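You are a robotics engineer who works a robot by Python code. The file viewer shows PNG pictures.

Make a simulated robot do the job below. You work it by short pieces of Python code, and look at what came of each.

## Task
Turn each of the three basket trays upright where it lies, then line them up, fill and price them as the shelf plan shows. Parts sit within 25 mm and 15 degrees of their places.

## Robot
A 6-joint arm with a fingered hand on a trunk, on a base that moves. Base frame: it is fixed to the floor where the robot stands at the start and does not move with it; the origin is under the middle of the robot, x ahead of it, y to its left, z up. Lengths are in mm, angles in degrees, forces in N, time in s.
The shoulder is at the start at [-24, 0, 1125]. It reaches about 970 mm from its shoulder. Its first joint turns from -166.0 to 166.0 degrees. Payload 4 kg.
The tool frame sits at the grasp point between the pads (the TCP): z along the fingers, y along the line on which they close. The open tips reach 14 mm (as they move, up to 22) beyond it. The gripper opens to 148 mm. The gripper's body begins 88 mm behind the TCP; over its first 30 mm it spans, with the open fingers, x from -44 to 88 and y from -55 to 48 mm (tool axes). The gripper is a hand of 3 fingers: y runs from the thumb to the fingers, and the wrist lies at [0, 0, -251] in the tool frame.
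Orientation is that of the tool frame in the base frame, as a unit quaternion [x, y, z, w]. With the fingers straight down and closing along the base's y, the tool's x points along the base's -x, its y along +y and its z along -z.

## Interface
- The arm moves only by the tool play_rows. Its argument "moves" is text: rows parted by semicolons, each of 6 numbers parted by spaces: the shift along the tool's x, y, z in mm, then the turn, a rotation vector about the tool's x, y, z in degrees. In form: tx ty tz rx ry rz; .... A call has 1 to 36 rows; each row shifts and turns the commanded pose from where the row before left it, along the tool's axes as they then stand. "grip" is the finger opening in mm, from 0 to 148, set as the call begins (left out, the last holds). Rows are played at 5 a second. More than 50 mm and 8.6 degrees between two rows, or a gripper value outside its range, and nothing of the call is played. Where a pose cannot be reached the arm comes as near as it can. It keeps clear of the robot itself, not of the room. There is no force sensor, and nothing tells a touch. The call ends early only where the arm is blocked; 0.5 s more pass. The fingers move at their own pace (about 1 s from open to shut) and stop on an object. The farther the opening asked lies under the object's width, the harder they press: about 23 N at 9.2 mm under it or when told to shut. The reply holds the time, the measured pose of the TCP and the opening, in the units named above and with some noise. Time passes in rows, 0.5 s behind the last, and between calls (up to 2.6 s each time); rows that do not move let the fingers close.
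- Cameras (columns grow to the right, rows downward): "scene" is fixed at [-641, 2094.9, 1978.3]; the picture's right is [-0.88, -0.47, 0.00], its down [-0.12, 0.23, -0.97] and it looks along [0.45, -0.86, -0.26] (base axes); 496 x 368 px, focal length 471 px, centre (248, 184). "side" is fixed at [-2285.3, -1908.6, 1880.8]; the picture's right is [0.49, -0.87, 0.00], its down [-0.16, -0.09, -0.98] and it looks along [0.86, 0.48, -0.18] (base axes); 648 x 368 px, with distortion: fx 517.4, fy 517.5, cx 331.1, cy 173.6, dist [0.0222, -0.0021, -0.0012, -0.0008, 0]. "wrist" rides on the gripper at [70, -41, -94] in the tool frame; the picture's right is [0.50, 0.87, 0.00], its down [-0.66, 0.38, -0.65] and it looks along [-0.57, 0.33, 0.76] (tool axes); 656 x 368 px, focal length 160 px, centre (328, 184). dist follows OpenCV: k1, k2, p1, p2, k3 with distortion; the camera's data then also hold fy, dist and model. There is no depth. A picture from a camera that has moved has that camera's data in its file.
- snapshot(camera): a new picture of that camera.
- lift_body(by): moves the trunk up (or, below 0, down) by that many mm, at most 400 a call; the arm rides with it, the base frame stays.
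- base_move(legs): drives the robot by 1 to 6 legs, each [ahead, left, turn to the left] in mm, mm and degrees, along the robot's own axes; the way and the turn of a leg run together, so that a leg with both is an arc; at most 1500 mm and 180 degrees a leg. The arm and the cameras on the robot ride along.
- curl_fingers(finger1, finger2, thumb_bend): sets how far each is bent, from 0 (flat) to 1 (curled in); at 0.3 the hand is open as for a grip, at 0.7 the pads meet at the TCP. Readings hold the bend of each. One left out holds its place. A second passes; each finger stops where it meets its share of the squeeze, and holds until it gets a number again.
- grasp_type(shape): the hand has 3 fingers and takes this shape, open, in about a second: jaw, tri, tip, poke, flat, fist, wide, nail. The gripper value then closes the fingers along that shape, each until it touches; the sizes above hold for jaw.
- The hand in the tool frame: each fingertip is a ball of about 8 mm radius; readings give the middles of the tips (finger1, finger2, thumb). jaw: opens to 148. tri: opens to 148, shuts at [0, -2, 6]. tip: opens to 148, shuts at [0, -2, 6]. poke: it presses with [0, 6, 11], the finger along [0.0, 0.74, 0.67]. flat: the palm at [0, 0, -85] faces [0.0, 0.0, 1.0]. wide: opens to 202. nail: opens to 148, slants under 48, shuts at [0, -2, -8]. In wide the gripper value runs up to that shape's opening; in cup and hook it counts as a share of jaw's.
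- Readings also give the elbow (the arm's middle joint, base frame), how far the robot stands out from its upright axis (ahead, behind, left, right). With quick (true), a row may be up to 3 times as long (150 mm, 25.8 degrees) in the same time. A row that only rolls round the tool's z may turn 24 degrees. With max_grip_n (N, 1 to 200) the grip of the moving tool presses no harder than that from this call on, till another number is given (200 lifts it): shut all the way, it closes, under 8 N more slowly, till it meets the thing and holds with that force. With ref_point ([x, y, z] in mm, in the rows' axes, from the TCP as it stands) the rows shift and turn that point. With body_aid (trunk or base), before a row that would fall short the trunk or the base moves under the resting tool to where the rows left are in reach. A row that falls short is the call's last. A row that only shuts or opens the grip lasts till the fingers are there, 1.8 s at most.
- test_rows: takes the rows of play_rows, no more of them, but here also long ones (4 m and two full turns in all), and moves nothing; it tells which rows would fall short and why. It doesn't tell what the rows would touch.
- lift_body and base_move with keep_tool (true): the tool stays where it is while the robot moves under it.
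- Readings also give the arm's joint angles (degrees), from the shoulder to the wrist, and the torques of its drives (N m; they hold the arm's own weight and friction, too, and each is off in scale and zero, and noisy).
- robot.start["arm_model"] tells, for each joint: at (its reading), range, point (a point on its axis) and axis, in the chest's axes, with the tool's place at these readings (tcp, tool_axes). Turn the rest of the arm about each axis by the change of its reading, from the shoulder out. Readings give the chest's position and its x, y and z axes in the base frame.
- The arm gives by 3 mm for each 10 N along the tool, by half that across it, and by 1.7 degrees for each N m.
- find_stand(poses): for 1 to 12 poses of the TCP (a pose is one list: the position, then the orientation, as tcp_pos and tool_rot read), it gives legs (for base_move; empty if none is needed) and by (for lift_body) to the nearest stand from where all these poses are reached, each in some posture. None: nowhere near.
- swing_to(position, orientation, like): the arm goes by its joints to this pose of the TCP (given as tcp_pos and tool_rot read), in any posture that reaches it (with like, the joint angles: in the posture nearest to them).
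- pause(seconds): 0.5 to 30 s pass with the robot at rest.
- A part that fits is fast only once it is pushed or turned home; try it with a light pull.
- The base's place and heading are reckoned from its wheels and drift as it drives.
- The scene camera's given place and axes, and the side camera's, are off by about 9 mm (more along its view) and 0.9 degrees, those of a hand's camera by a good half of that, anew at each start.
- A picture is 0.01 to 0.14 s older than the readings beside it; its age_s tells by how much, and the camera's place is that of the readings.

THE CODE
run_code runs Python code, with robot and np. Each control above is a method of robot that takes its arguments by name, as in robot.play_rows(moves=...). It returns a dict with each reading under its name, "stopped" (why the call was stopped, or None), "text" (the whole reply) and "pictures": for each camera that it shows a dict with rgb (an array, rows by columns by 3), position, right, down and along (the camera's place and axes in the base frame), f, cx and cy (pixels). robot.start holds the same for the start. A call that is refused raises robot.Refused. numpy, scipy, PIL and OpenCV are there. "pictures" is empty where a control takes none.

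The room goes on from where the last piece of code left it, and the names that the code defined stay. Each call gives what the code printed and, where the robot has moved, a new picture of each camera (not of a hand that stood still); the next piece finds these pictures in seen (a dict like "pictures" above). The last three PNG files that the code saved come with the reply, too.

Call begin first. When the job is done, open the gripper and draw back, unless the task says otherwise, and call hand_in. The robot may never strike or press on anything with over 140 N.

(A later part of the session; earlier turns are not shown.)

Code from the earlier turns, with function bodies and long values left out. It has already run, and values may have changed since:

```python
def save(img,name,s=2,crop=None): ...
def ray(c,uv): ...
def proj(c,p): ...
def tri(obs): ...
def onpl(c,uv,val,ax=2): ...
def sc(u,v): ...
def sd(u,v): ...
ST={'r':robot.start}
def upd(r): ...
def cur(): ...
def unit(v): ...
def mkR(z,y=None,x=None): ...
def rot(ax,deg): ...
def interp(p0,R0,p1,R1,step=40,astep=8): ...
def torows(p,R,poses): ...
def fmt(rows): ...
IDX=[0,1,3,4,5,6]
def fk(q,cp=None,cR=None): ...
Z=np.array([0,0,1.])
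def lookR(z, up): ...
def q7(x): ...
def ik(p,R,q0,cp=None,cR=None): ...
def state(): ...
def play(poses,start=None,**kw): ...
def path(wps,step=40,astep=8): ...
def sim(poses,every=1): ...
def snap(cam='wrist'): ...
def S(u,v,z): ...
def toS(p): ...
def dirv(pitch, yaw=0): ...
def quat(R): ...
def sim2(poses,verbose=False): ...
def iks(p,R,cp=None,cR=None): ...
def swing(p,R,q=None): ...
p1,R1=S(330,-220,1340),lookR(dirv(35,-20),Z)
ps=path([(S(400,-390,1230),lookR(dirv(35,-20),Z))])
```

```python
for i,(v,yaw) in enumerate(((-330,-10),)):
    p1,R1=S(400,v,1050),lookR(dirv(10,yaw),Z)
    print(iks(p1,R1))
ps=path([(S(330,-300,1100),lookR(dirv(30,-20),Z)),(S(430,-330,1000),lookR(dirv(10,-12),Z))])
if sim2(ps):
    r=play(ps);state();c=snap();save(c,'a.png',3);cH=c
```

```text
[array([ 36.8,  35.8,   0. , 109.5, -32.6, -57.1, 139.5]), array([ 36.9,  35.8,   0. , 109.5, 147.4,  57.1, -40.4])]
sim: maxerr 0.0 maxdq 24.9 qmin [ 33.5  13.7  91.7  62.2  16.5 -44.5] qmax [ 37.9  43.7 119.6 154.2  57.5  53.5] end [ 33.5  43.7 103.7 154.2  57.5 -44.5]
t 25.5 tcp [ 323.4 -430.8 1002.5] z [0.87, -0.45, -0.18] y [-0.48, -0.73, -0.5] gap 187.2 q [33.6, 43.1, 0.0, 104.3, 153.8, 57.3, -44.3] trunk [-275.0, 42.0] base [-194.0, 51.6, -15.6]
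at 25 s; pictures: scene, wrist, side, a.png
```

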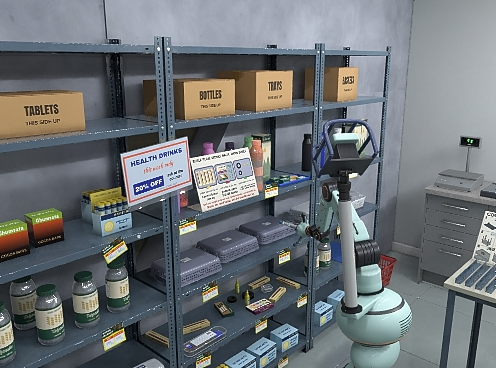

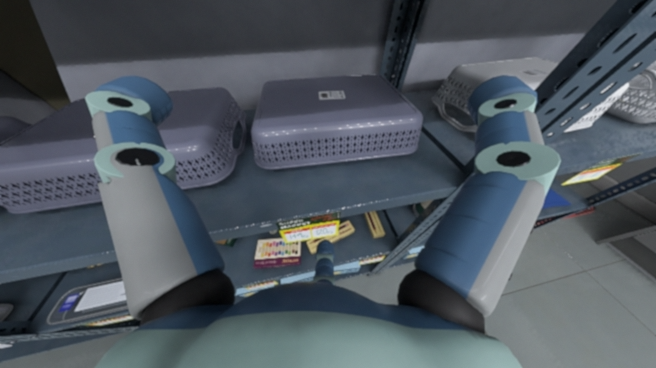

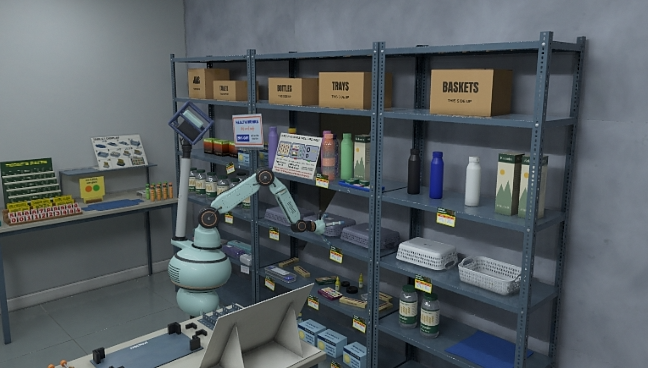

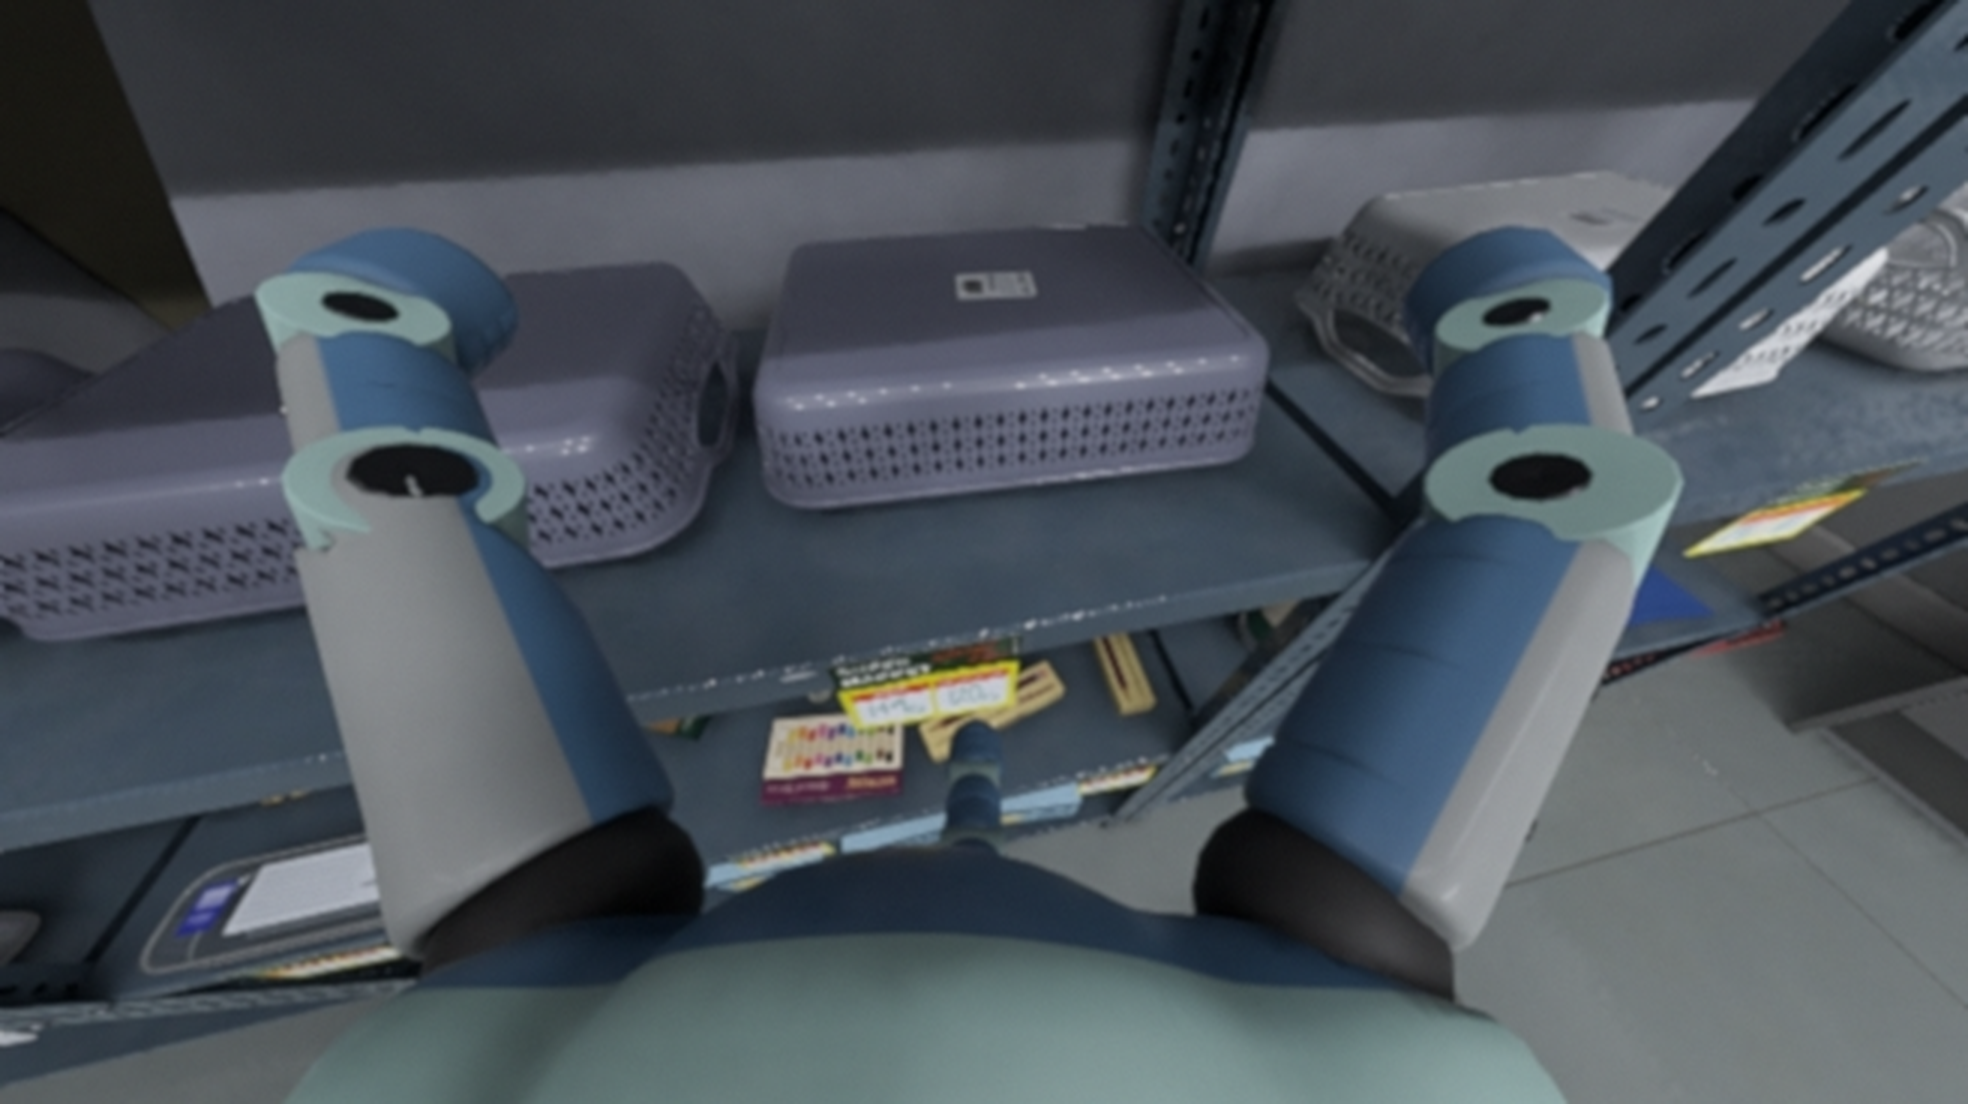

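```python
p1,R1=S(350,-200,1000),lookR(dirv(10,-12),Z)
r=play(path([(S(350,-330,1000),None)]));c=snap();cI=c
swing(p1,R1);c=snap();cJ=c
ps=path([(S(430,-150,980),lookR(dirv(10,0),Z))])
if sim2(ps): r=play(ps);c=snap();cK=c
ps=path([(S(430,0,980),lookR(dirv(10,0),Z))])
if sim2(ps): r=play(ps);c=snap();cL=c;save(c,'a.png',3)
ps=path([(S(430,170,980),lookR(dirv(10,8),Z))])
if sim2(ps): r=play(ps);c=snap();cM=c;save(c,'b.png',3)
ps=path([(S(430,330,980),lookR(dirv(10,12),Z))])
if sim2(ps): r=play(ps);c=snap();cN=c;save(c,'c.png',3)
state()
```

```text
t 30.4 tcp [ 283.7 -287.2 1000.3] z [0.87, -0.45, -0.17] y [-0.48, -0.73, -0.5] gap 187.2 q [23.6, 34.7, 0.0, 130.0, -12.2, -72.5, 125.0] trunk [-275.0, 42.0] base [-194.0, 51.6, -15.6]
sim: maxerr 0.0 maxdq 5.0 qmin [ 19.7  36.7 116.1 -21.4 -70.5 125.9] qmax [ 22.1  41.2 125.7 -15.1 -66.2 128.5] end [ 19.7  41.2 116.1 -21.4 -66.2 128.5]
sim: maxerr 0.0 maxdq 5.4 qmin [ -0.1  39.3 118.5 -15.9 -68.  120.3] qmax [ 14.8  40.1 121.1   0.2 -66.7 126.2] end [ -0.1  39.3 121.1   0.2 -68.  120.3]
sim: maxerr 0.0 maxdq 3.7 qmin [-17.9  39.9 116.3   2.7 -68.3 115. ] qmax [ -3.8  41.  120.6  11.2 -65.3 119.2] end [-17.9  41.  116.3  11.2 -65.3 115. ]
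sim: maxerr 0.0 maxdq 3.5 qmin [-33.4  41.6 102.6  13.8 -64.2 106. ] qmax [-21.1  46.4 114.6  25.4 -58.9 113.8] end [-33.4  46.4 102.6  25.4 -58.9 106. ]
t 35.5 tcp [502.2 204.8 980.1] z [0.98, -0.07, -0.17] y [-0.14, -0.86, -0.49] gap 187.2 q [-33.7, 46.5, 0.0, 102.6, 26.1, -59.1, 105.6] trunk [-275.0, 42.0] base [-194.0, 51.7, -15.6]
at 35 s; pictures: scene, wrist, side, a.png, b.png, c.png
```

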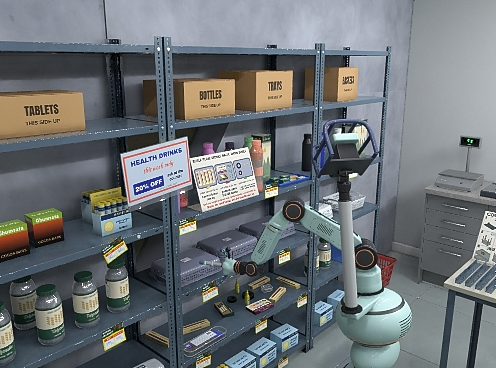

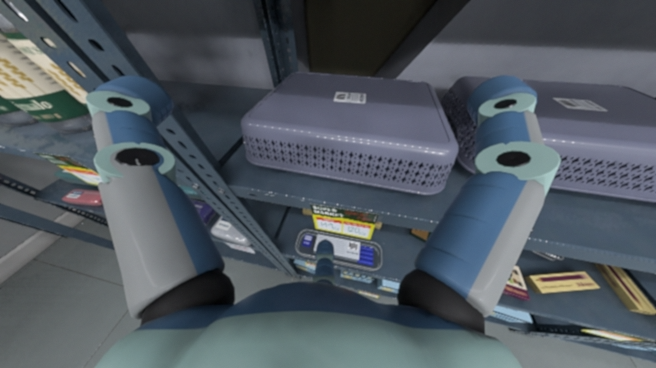

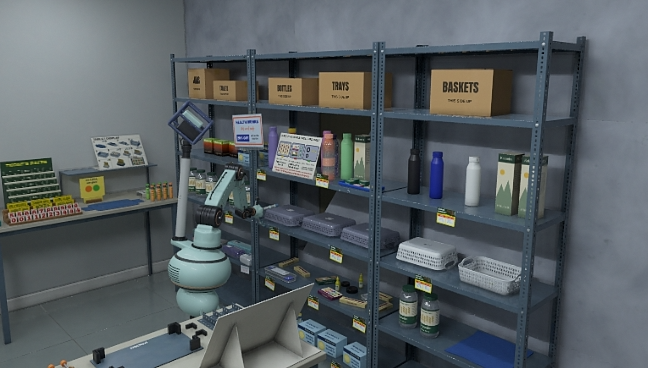

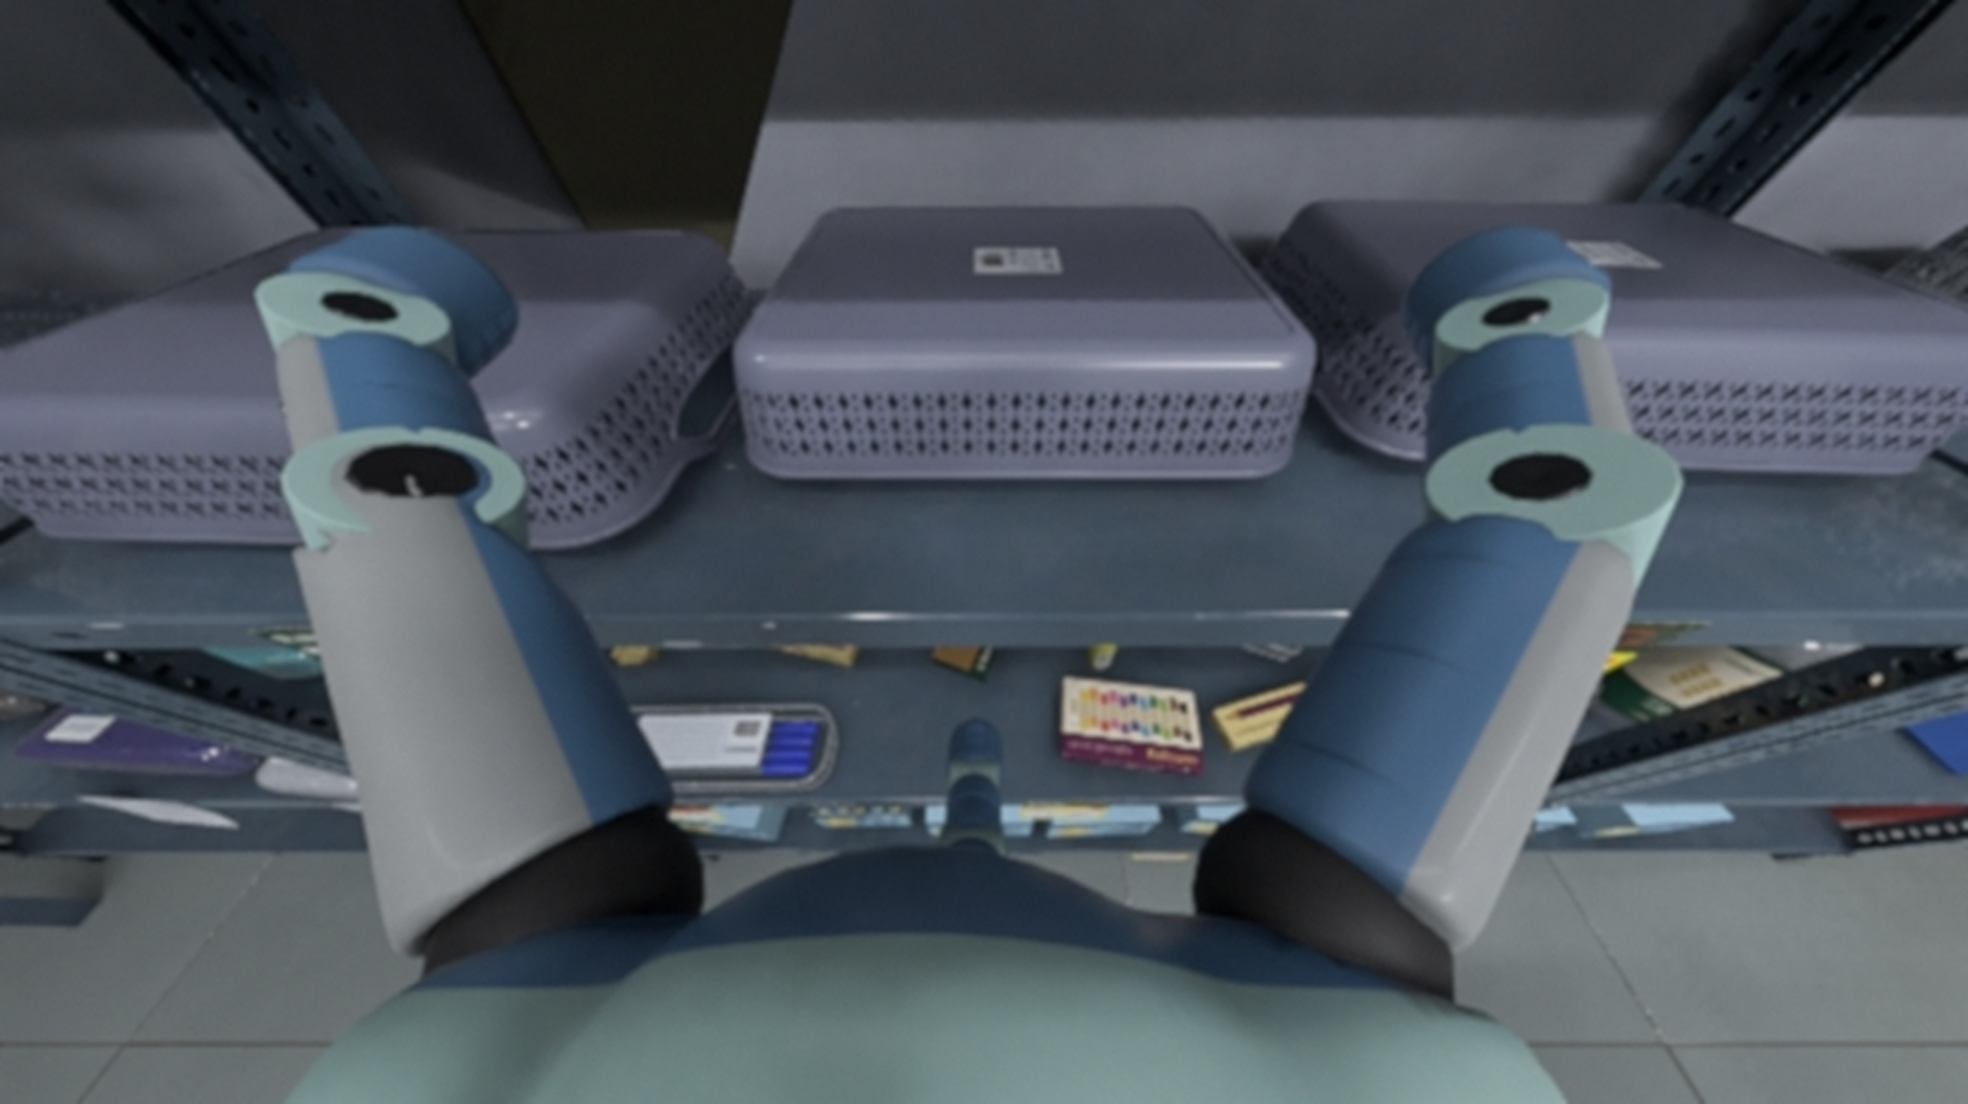

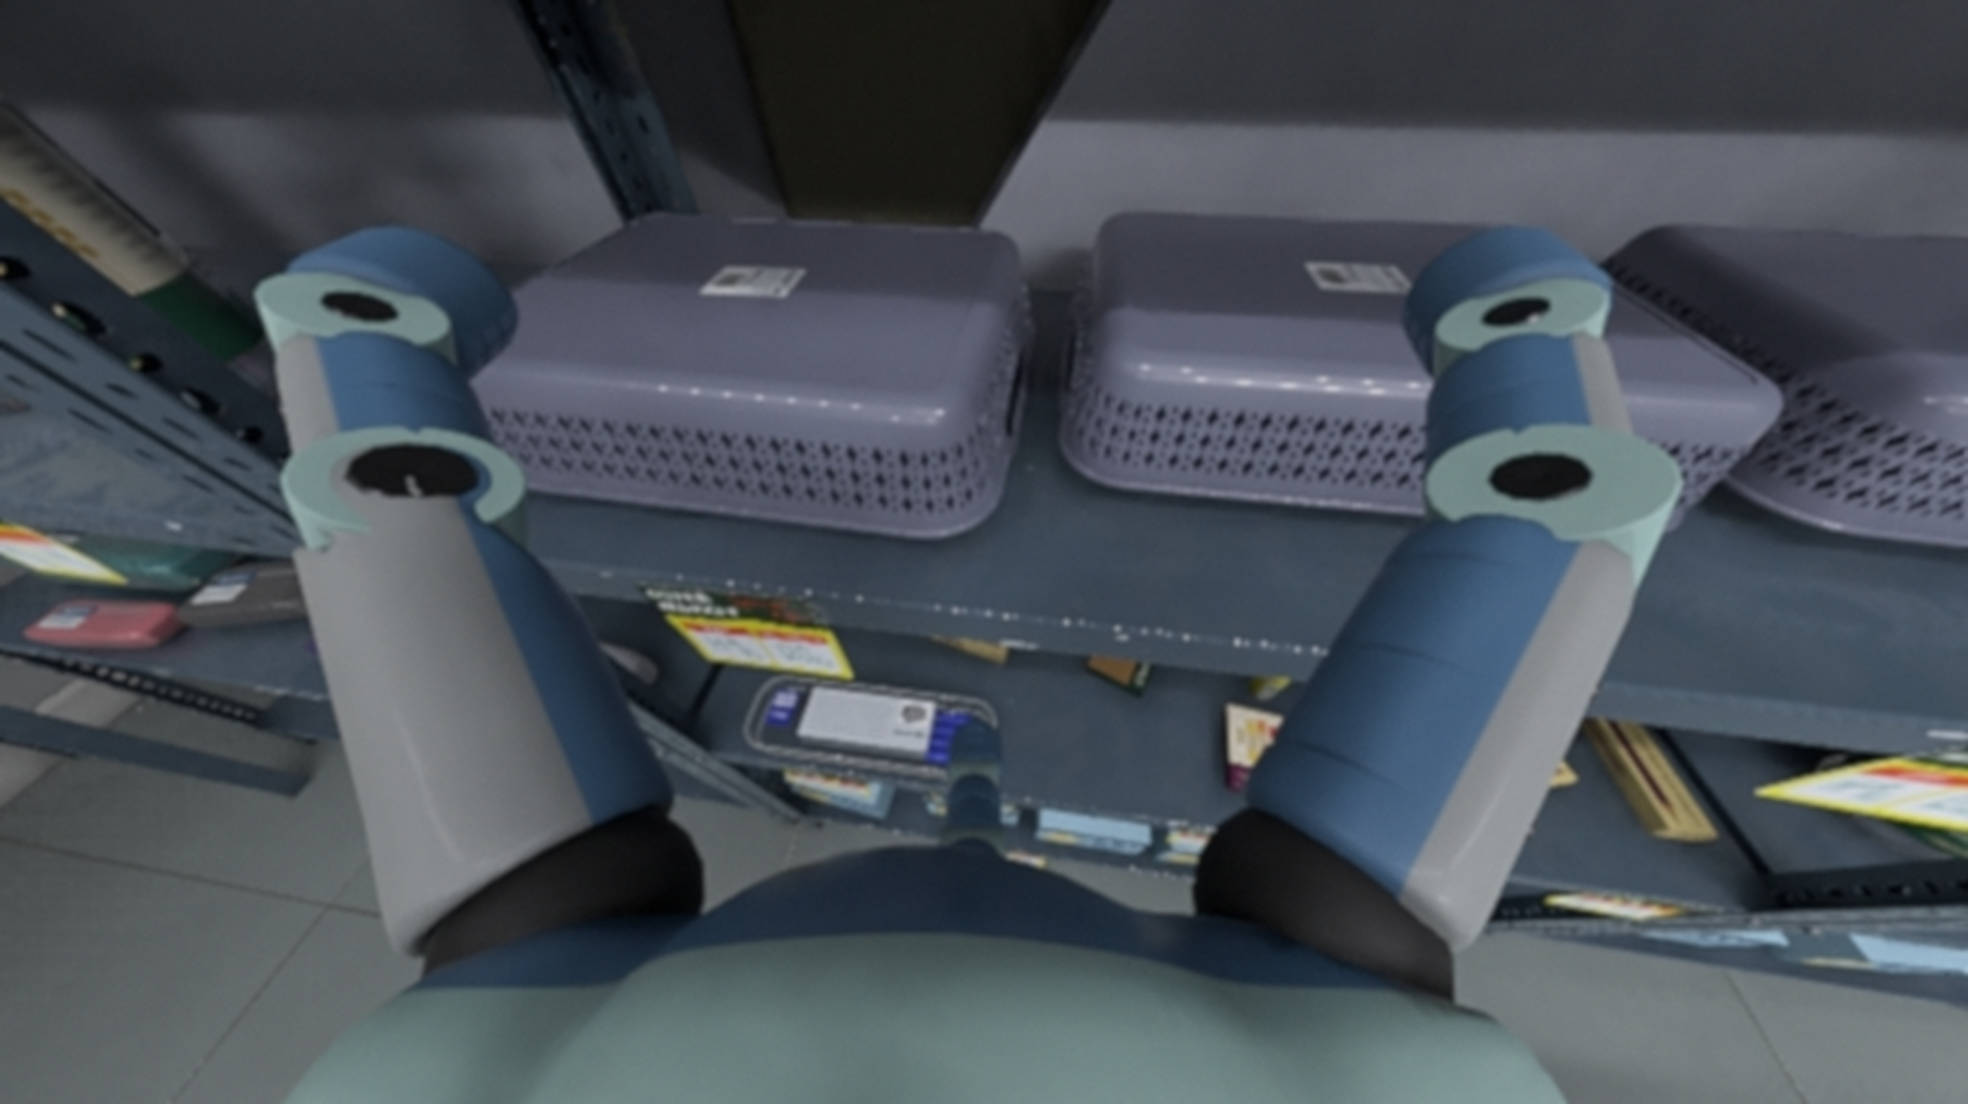

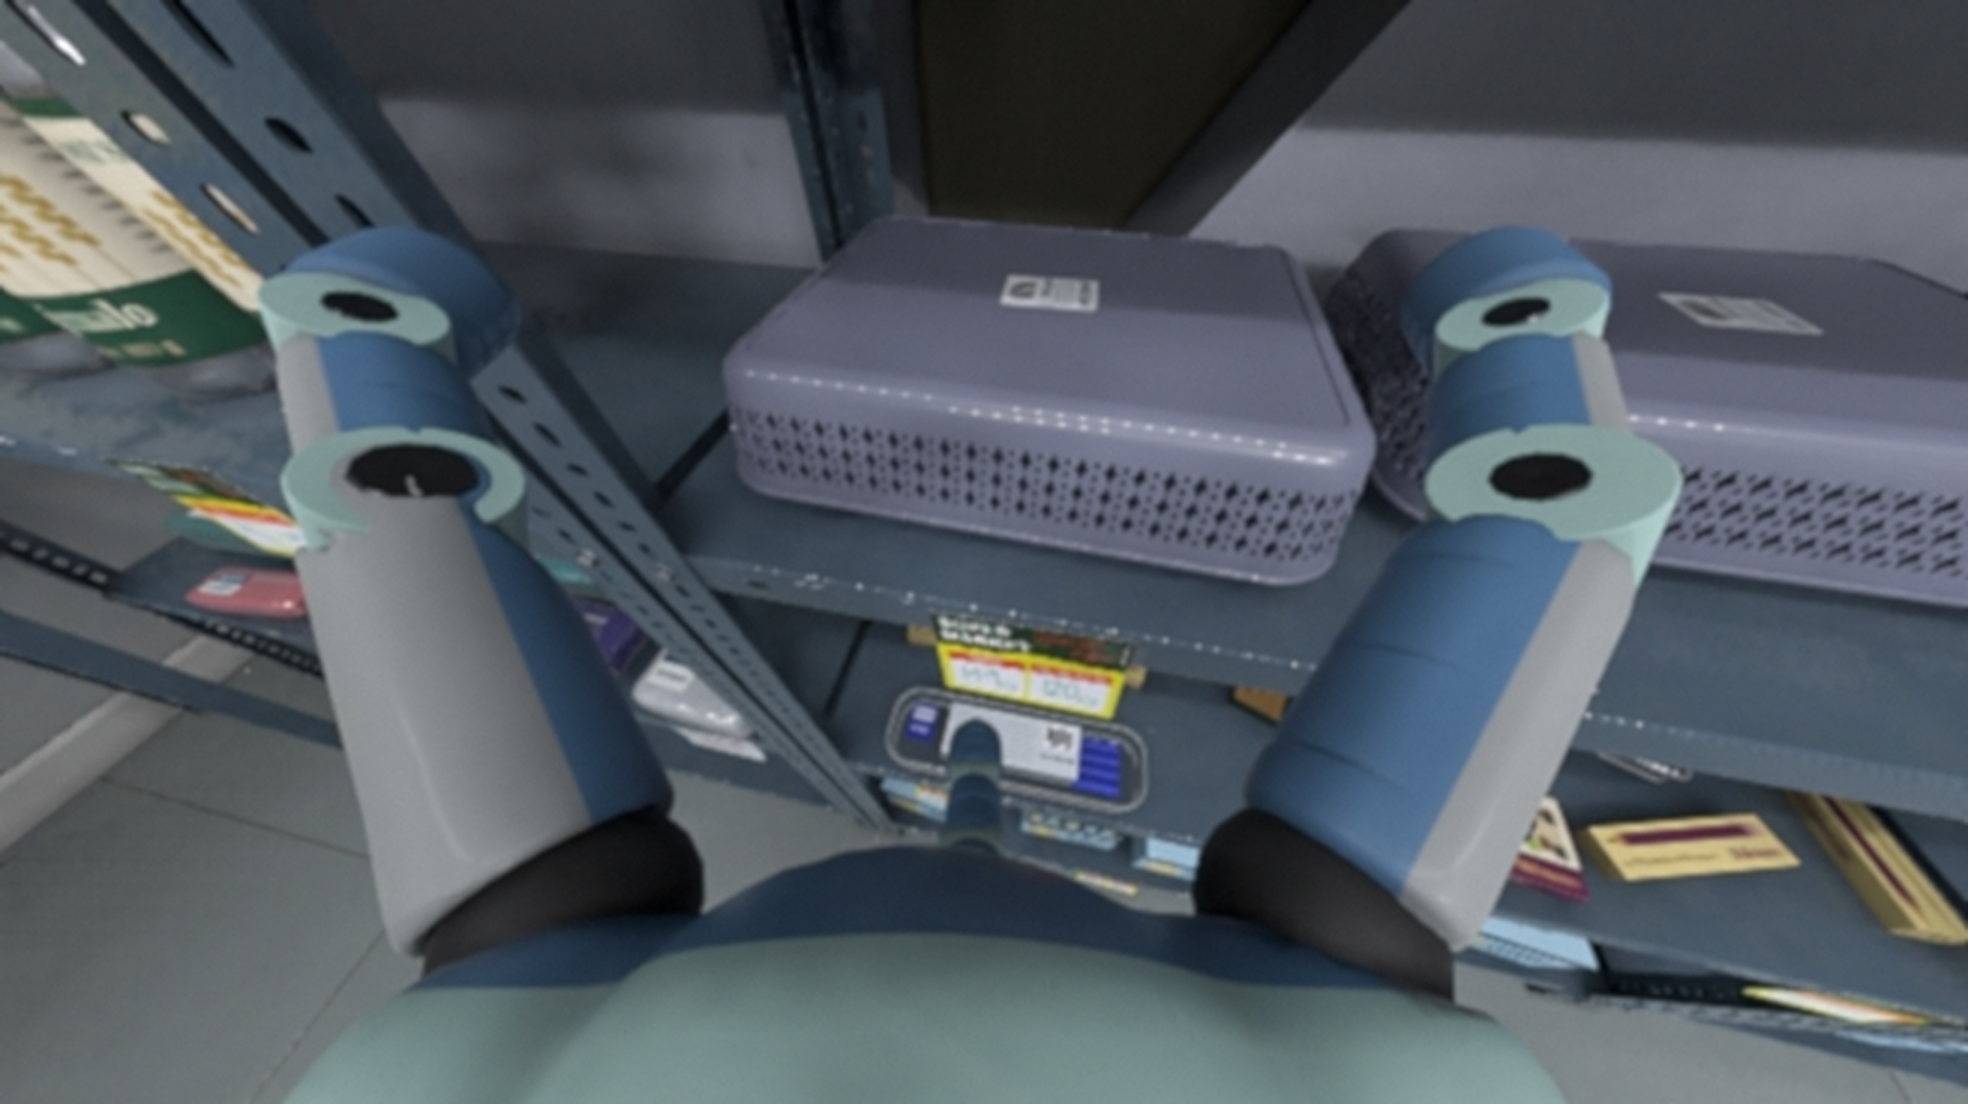

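```python
ps=path([(S(380,150,980),lookR(dirv(15,8),Z)),(S(380,0,950),lookR(dirv(15,0),Z))])
if sim2(ps): r=play(ps);c=snap();cO=c
r=upd(robot.lift_body(by=-275));print(r['text']);print(toS(cur()[0]),toS(r['chest position']),toS(r['elbow']))
c=snap();save(c,'a.png',3);cP=c
```

```text
sim: maxerr 0.0 maxdq 5.7 qmin [-31.2  35.1 108.3   0.2 -70.4 107.9] qmax [ -0.1  43.8 129.1  23.6 -60.6 120.3] end [ -0.1  38.8 129.    0.2 -70.4 120.3]
t: 41.6
tcp_pos: [369.4, -105.0, 674.4]
tool_rot: [0.731, -0.309, 0.602, -0.081]
finger_gap: 187.2
shape: wide
bend: [0.13, 0.12, 0.08]
fingertips: [[87.8, 49.9, -7.9], [-87.9, 50.8, -7.4], [0.4, -102.2, -8.4]]
joint angles: [0.4, 31.9, 0.0, 130.7, -0.6, -71.6, 120.7]
joint torques: [-0.18, -18.39, 0.37, -3.99, -0.08, -1.19, -0.05]
elbow: [77.4, -24.7, 1083.6]
trunk travel left (down, up): [0.0, 317.0]
robot x, y, heading: [-194.0, 51.7, -15.6]
stands out: [602.0, 307.0, 362.0, 260.0]
chest position: [-233.3, 64.6, 857.4]
chest axes: [[0.9349, -0.2594, -0.2421], [0.2673, 0.9636, 0.0], [0.2333, -0.0647, 0.9702]]
[384.   -1.8 674.4] [-242.1   -0.5  857.4] [  81.2   -3.  1083.6]
at 42 s; pictures: scene, wrist, side, a.png
```

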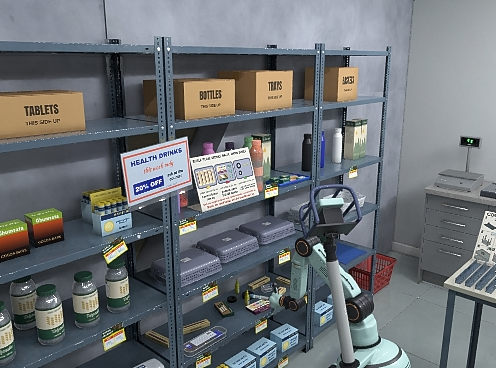

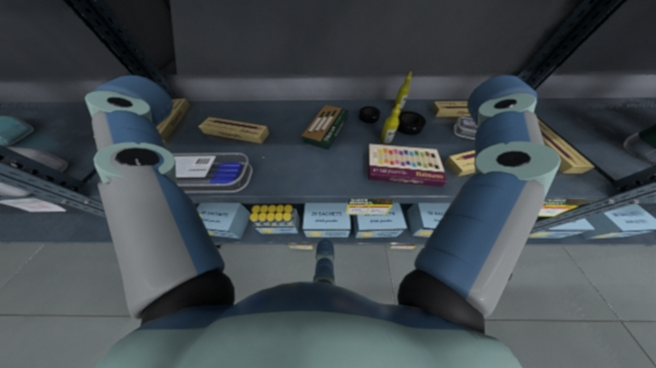

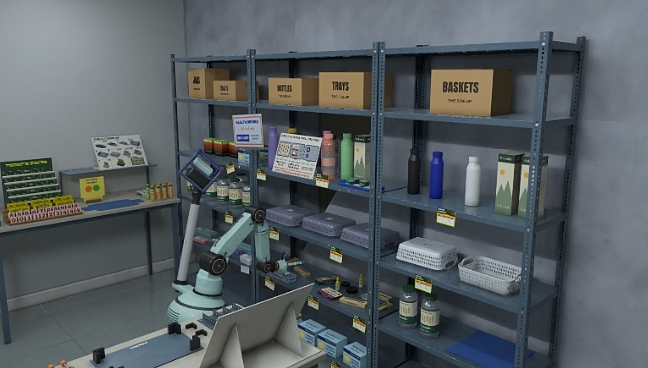

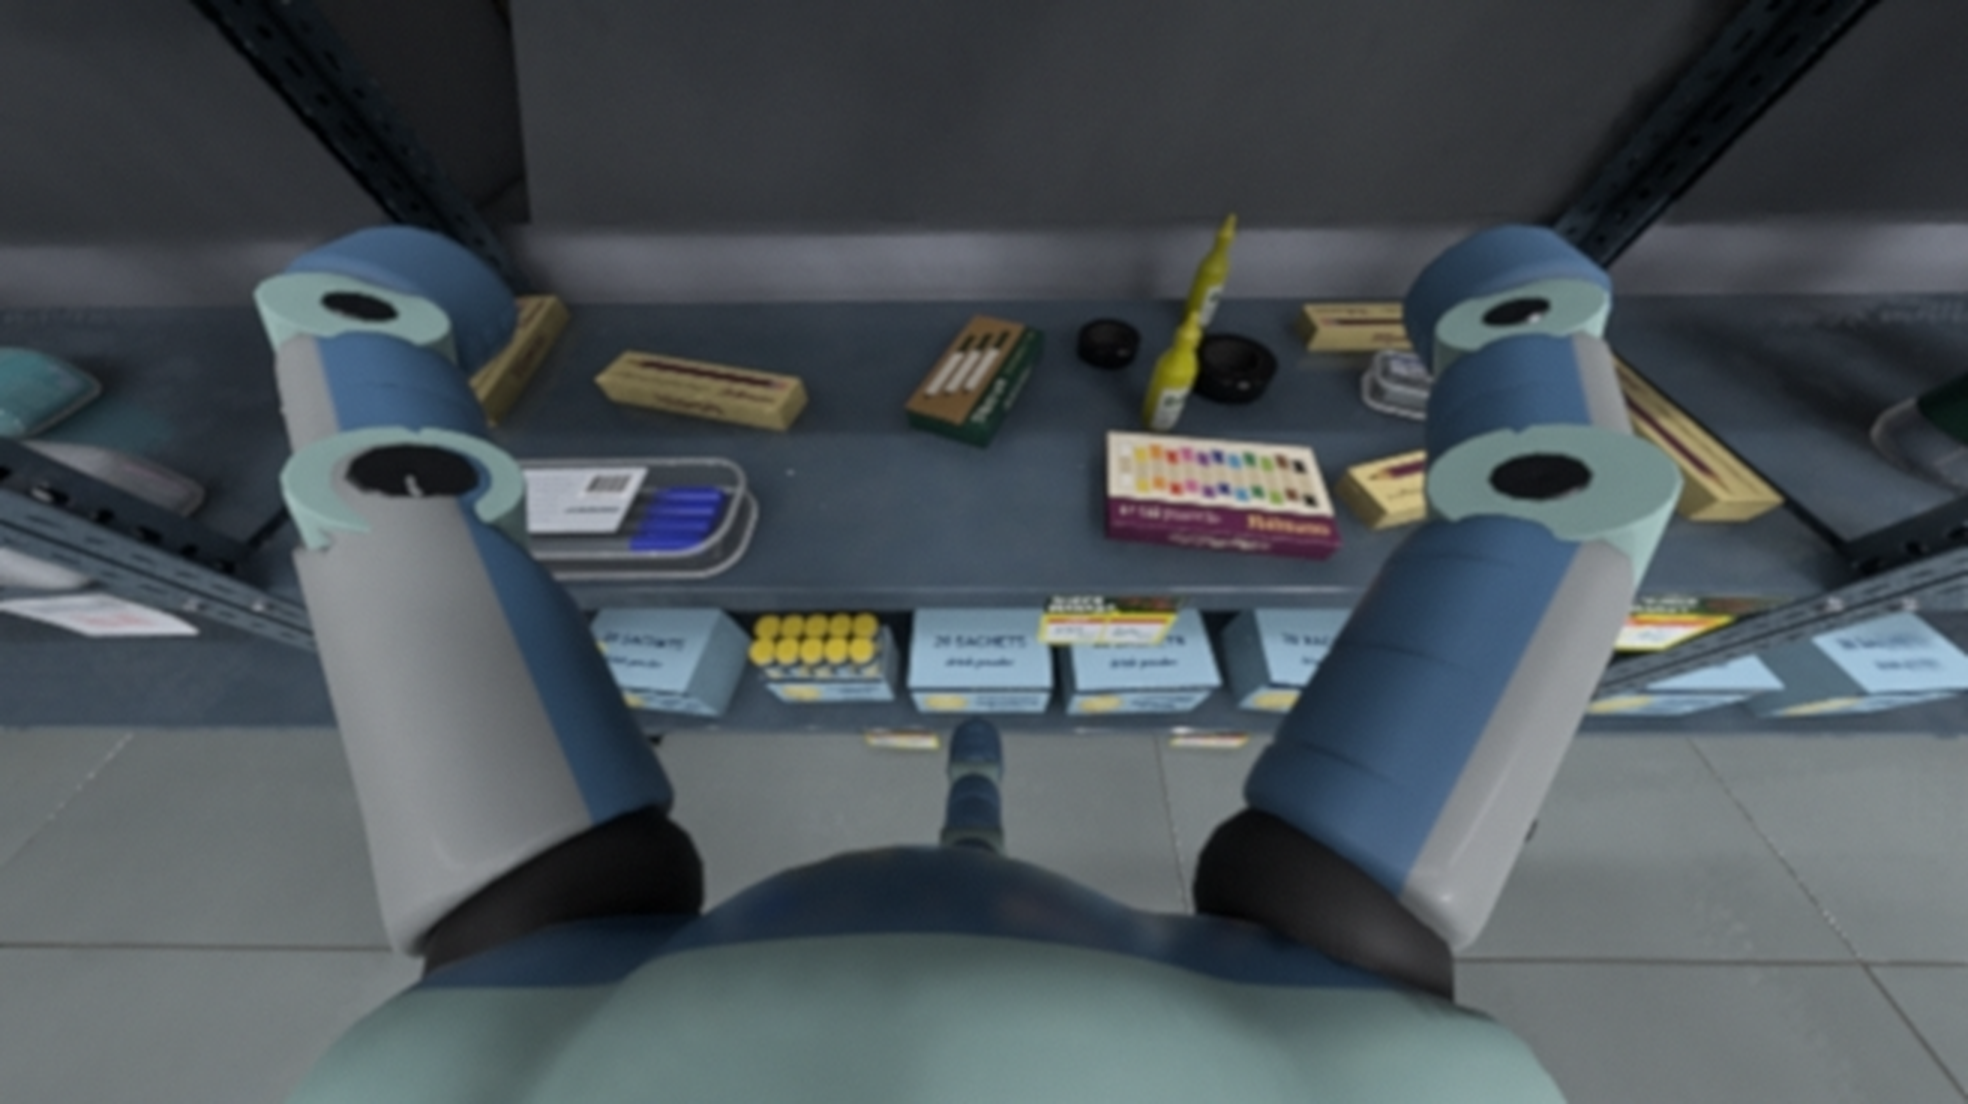

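```python
def rollR(R,a): return R@rot([0,0,1],a)
LV=[]
for (u,v,z,pi,ya,ro) in [(450,-150,620,20,0,0),(450,-330,620,20,-10,0),(450,-330,620,25,-25,-40),(440,-150,640,30,-20,-80),(440,-50,640,30,-15,-130),(440,-50,620,25,0,-60),(450,120,620,20,10,0),(450,300,620,20,15,0),(450,250,620,20,0,30)]:
    ps=path([(S(u,v,z),rollR(lookR(dirv(pi,ya),Z),ro))])
    if sim2(ps):
        r=play(ps); robot.pause(seconds=0.5); c=snap();LV.append(c)
        if r['stopped']: break
state()
save(LV[1],'a.png',3);save(LV[0],'b.png',3);save(LV[7],'c.png',3)
```

```text
sim: maxerr 0.0 maxdq 4.9 qmin [  4.8  33.7 110.1 -21.7 -69.  122.2] qmax [ 18.5  42.2 127.2  -5.4 -58.  130.3] end [ 18.5  42.2 110.1 -21.7 -58.  130.3]
sim: maxerr 0.0 maxdq 3.7 qmin [ 21.8  42.8  96.  -29.9 -57.5 131.8] qmax [ 32.6  48.1 108.6 -23.5 -51.4 139.9] end [ 32.6  48.1  96.  -29.9 -51.4 139.9]
sim: maxerr 0.0 maxdq 11.4 qmin [ 26.4  44.2  96.9 -26.1 -48.5  89.4] qmax [ 31.3  46.9  98.5  -4.8 -40.6 131.1] end [ 26.4  44.2  98.5  -4.8 -40.6  89.4]
sim: maxerr 0.0 maxdq 9.2 qmin [  9.5  33.4 101.8  -2.1 -41.6  37.8] qmax [ 23.8  42.2 112.7  13.  -39.8  80.6] end [  9.5  33.4 112.7  13.  -39.8  37.8]
sim: maxerr 0.0 maxdq 8.1 qmin [ -0.8  32.4 113.4  13.  -42.5 -17.3] qmax [  8.5  33.4 115.1  20.7 -40.9  30.5] end [ -0.8  32.4 115.1  20.7 -42.4 -17.3]
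sim: maxerr 0.0 maxdq 9.7 qmin [ -0.3  31.9 115.5  -7.9 -52.6  -8.2] qmax [  6.5  37.3 116.2  17.8 -42.   64. ] end [  6.5  37.3 116.1  -7.9 -52.6  64. ]
sim: maxerr 0.0 maxdq 7.0 qmin [ -9.9  37.4 113.   -7.9 -57.8  71.6] qmax [  4.7  40.9 115.7   0.6 -52.  117.7] end [ -9.9  40.9 113.    0.6 -57.8 117.7]
sim: maxerr 0.0 maxdq 3.7 qmin [-27.5  41.7 100.9   3.9 -57.2 107.4] qmax [-13.6  45.8 111.4  17.2 -51.4 115.8] end [-27.5  45.8 100.9  17.2 -51.4 107.4]
sim: maxerr 0.0 maxdq 5.1 qmin [-29.   45.9 101.2  20.7 -56.  112.4] qmax [-27.9  46.2 101.5  35.7 -53.3 131.8] end [-29.   45.9 101.2  35.7 -56.  131.8]
t 60.5 tcp [499.7 118.9 618.4] z [0.9, -0.26, -0.34] y [-0.42, -0.4, -0.82] gap 187.2 q [-29.1, 46.1, 0.0, 101.1, 35.9, -56.1, 131.7] trunk [0.0, 317.0] base [-194.0, 51.7, -15.6]
at 61 s; pictures: scene, wrist, side, a.png, b.png, c.png
```

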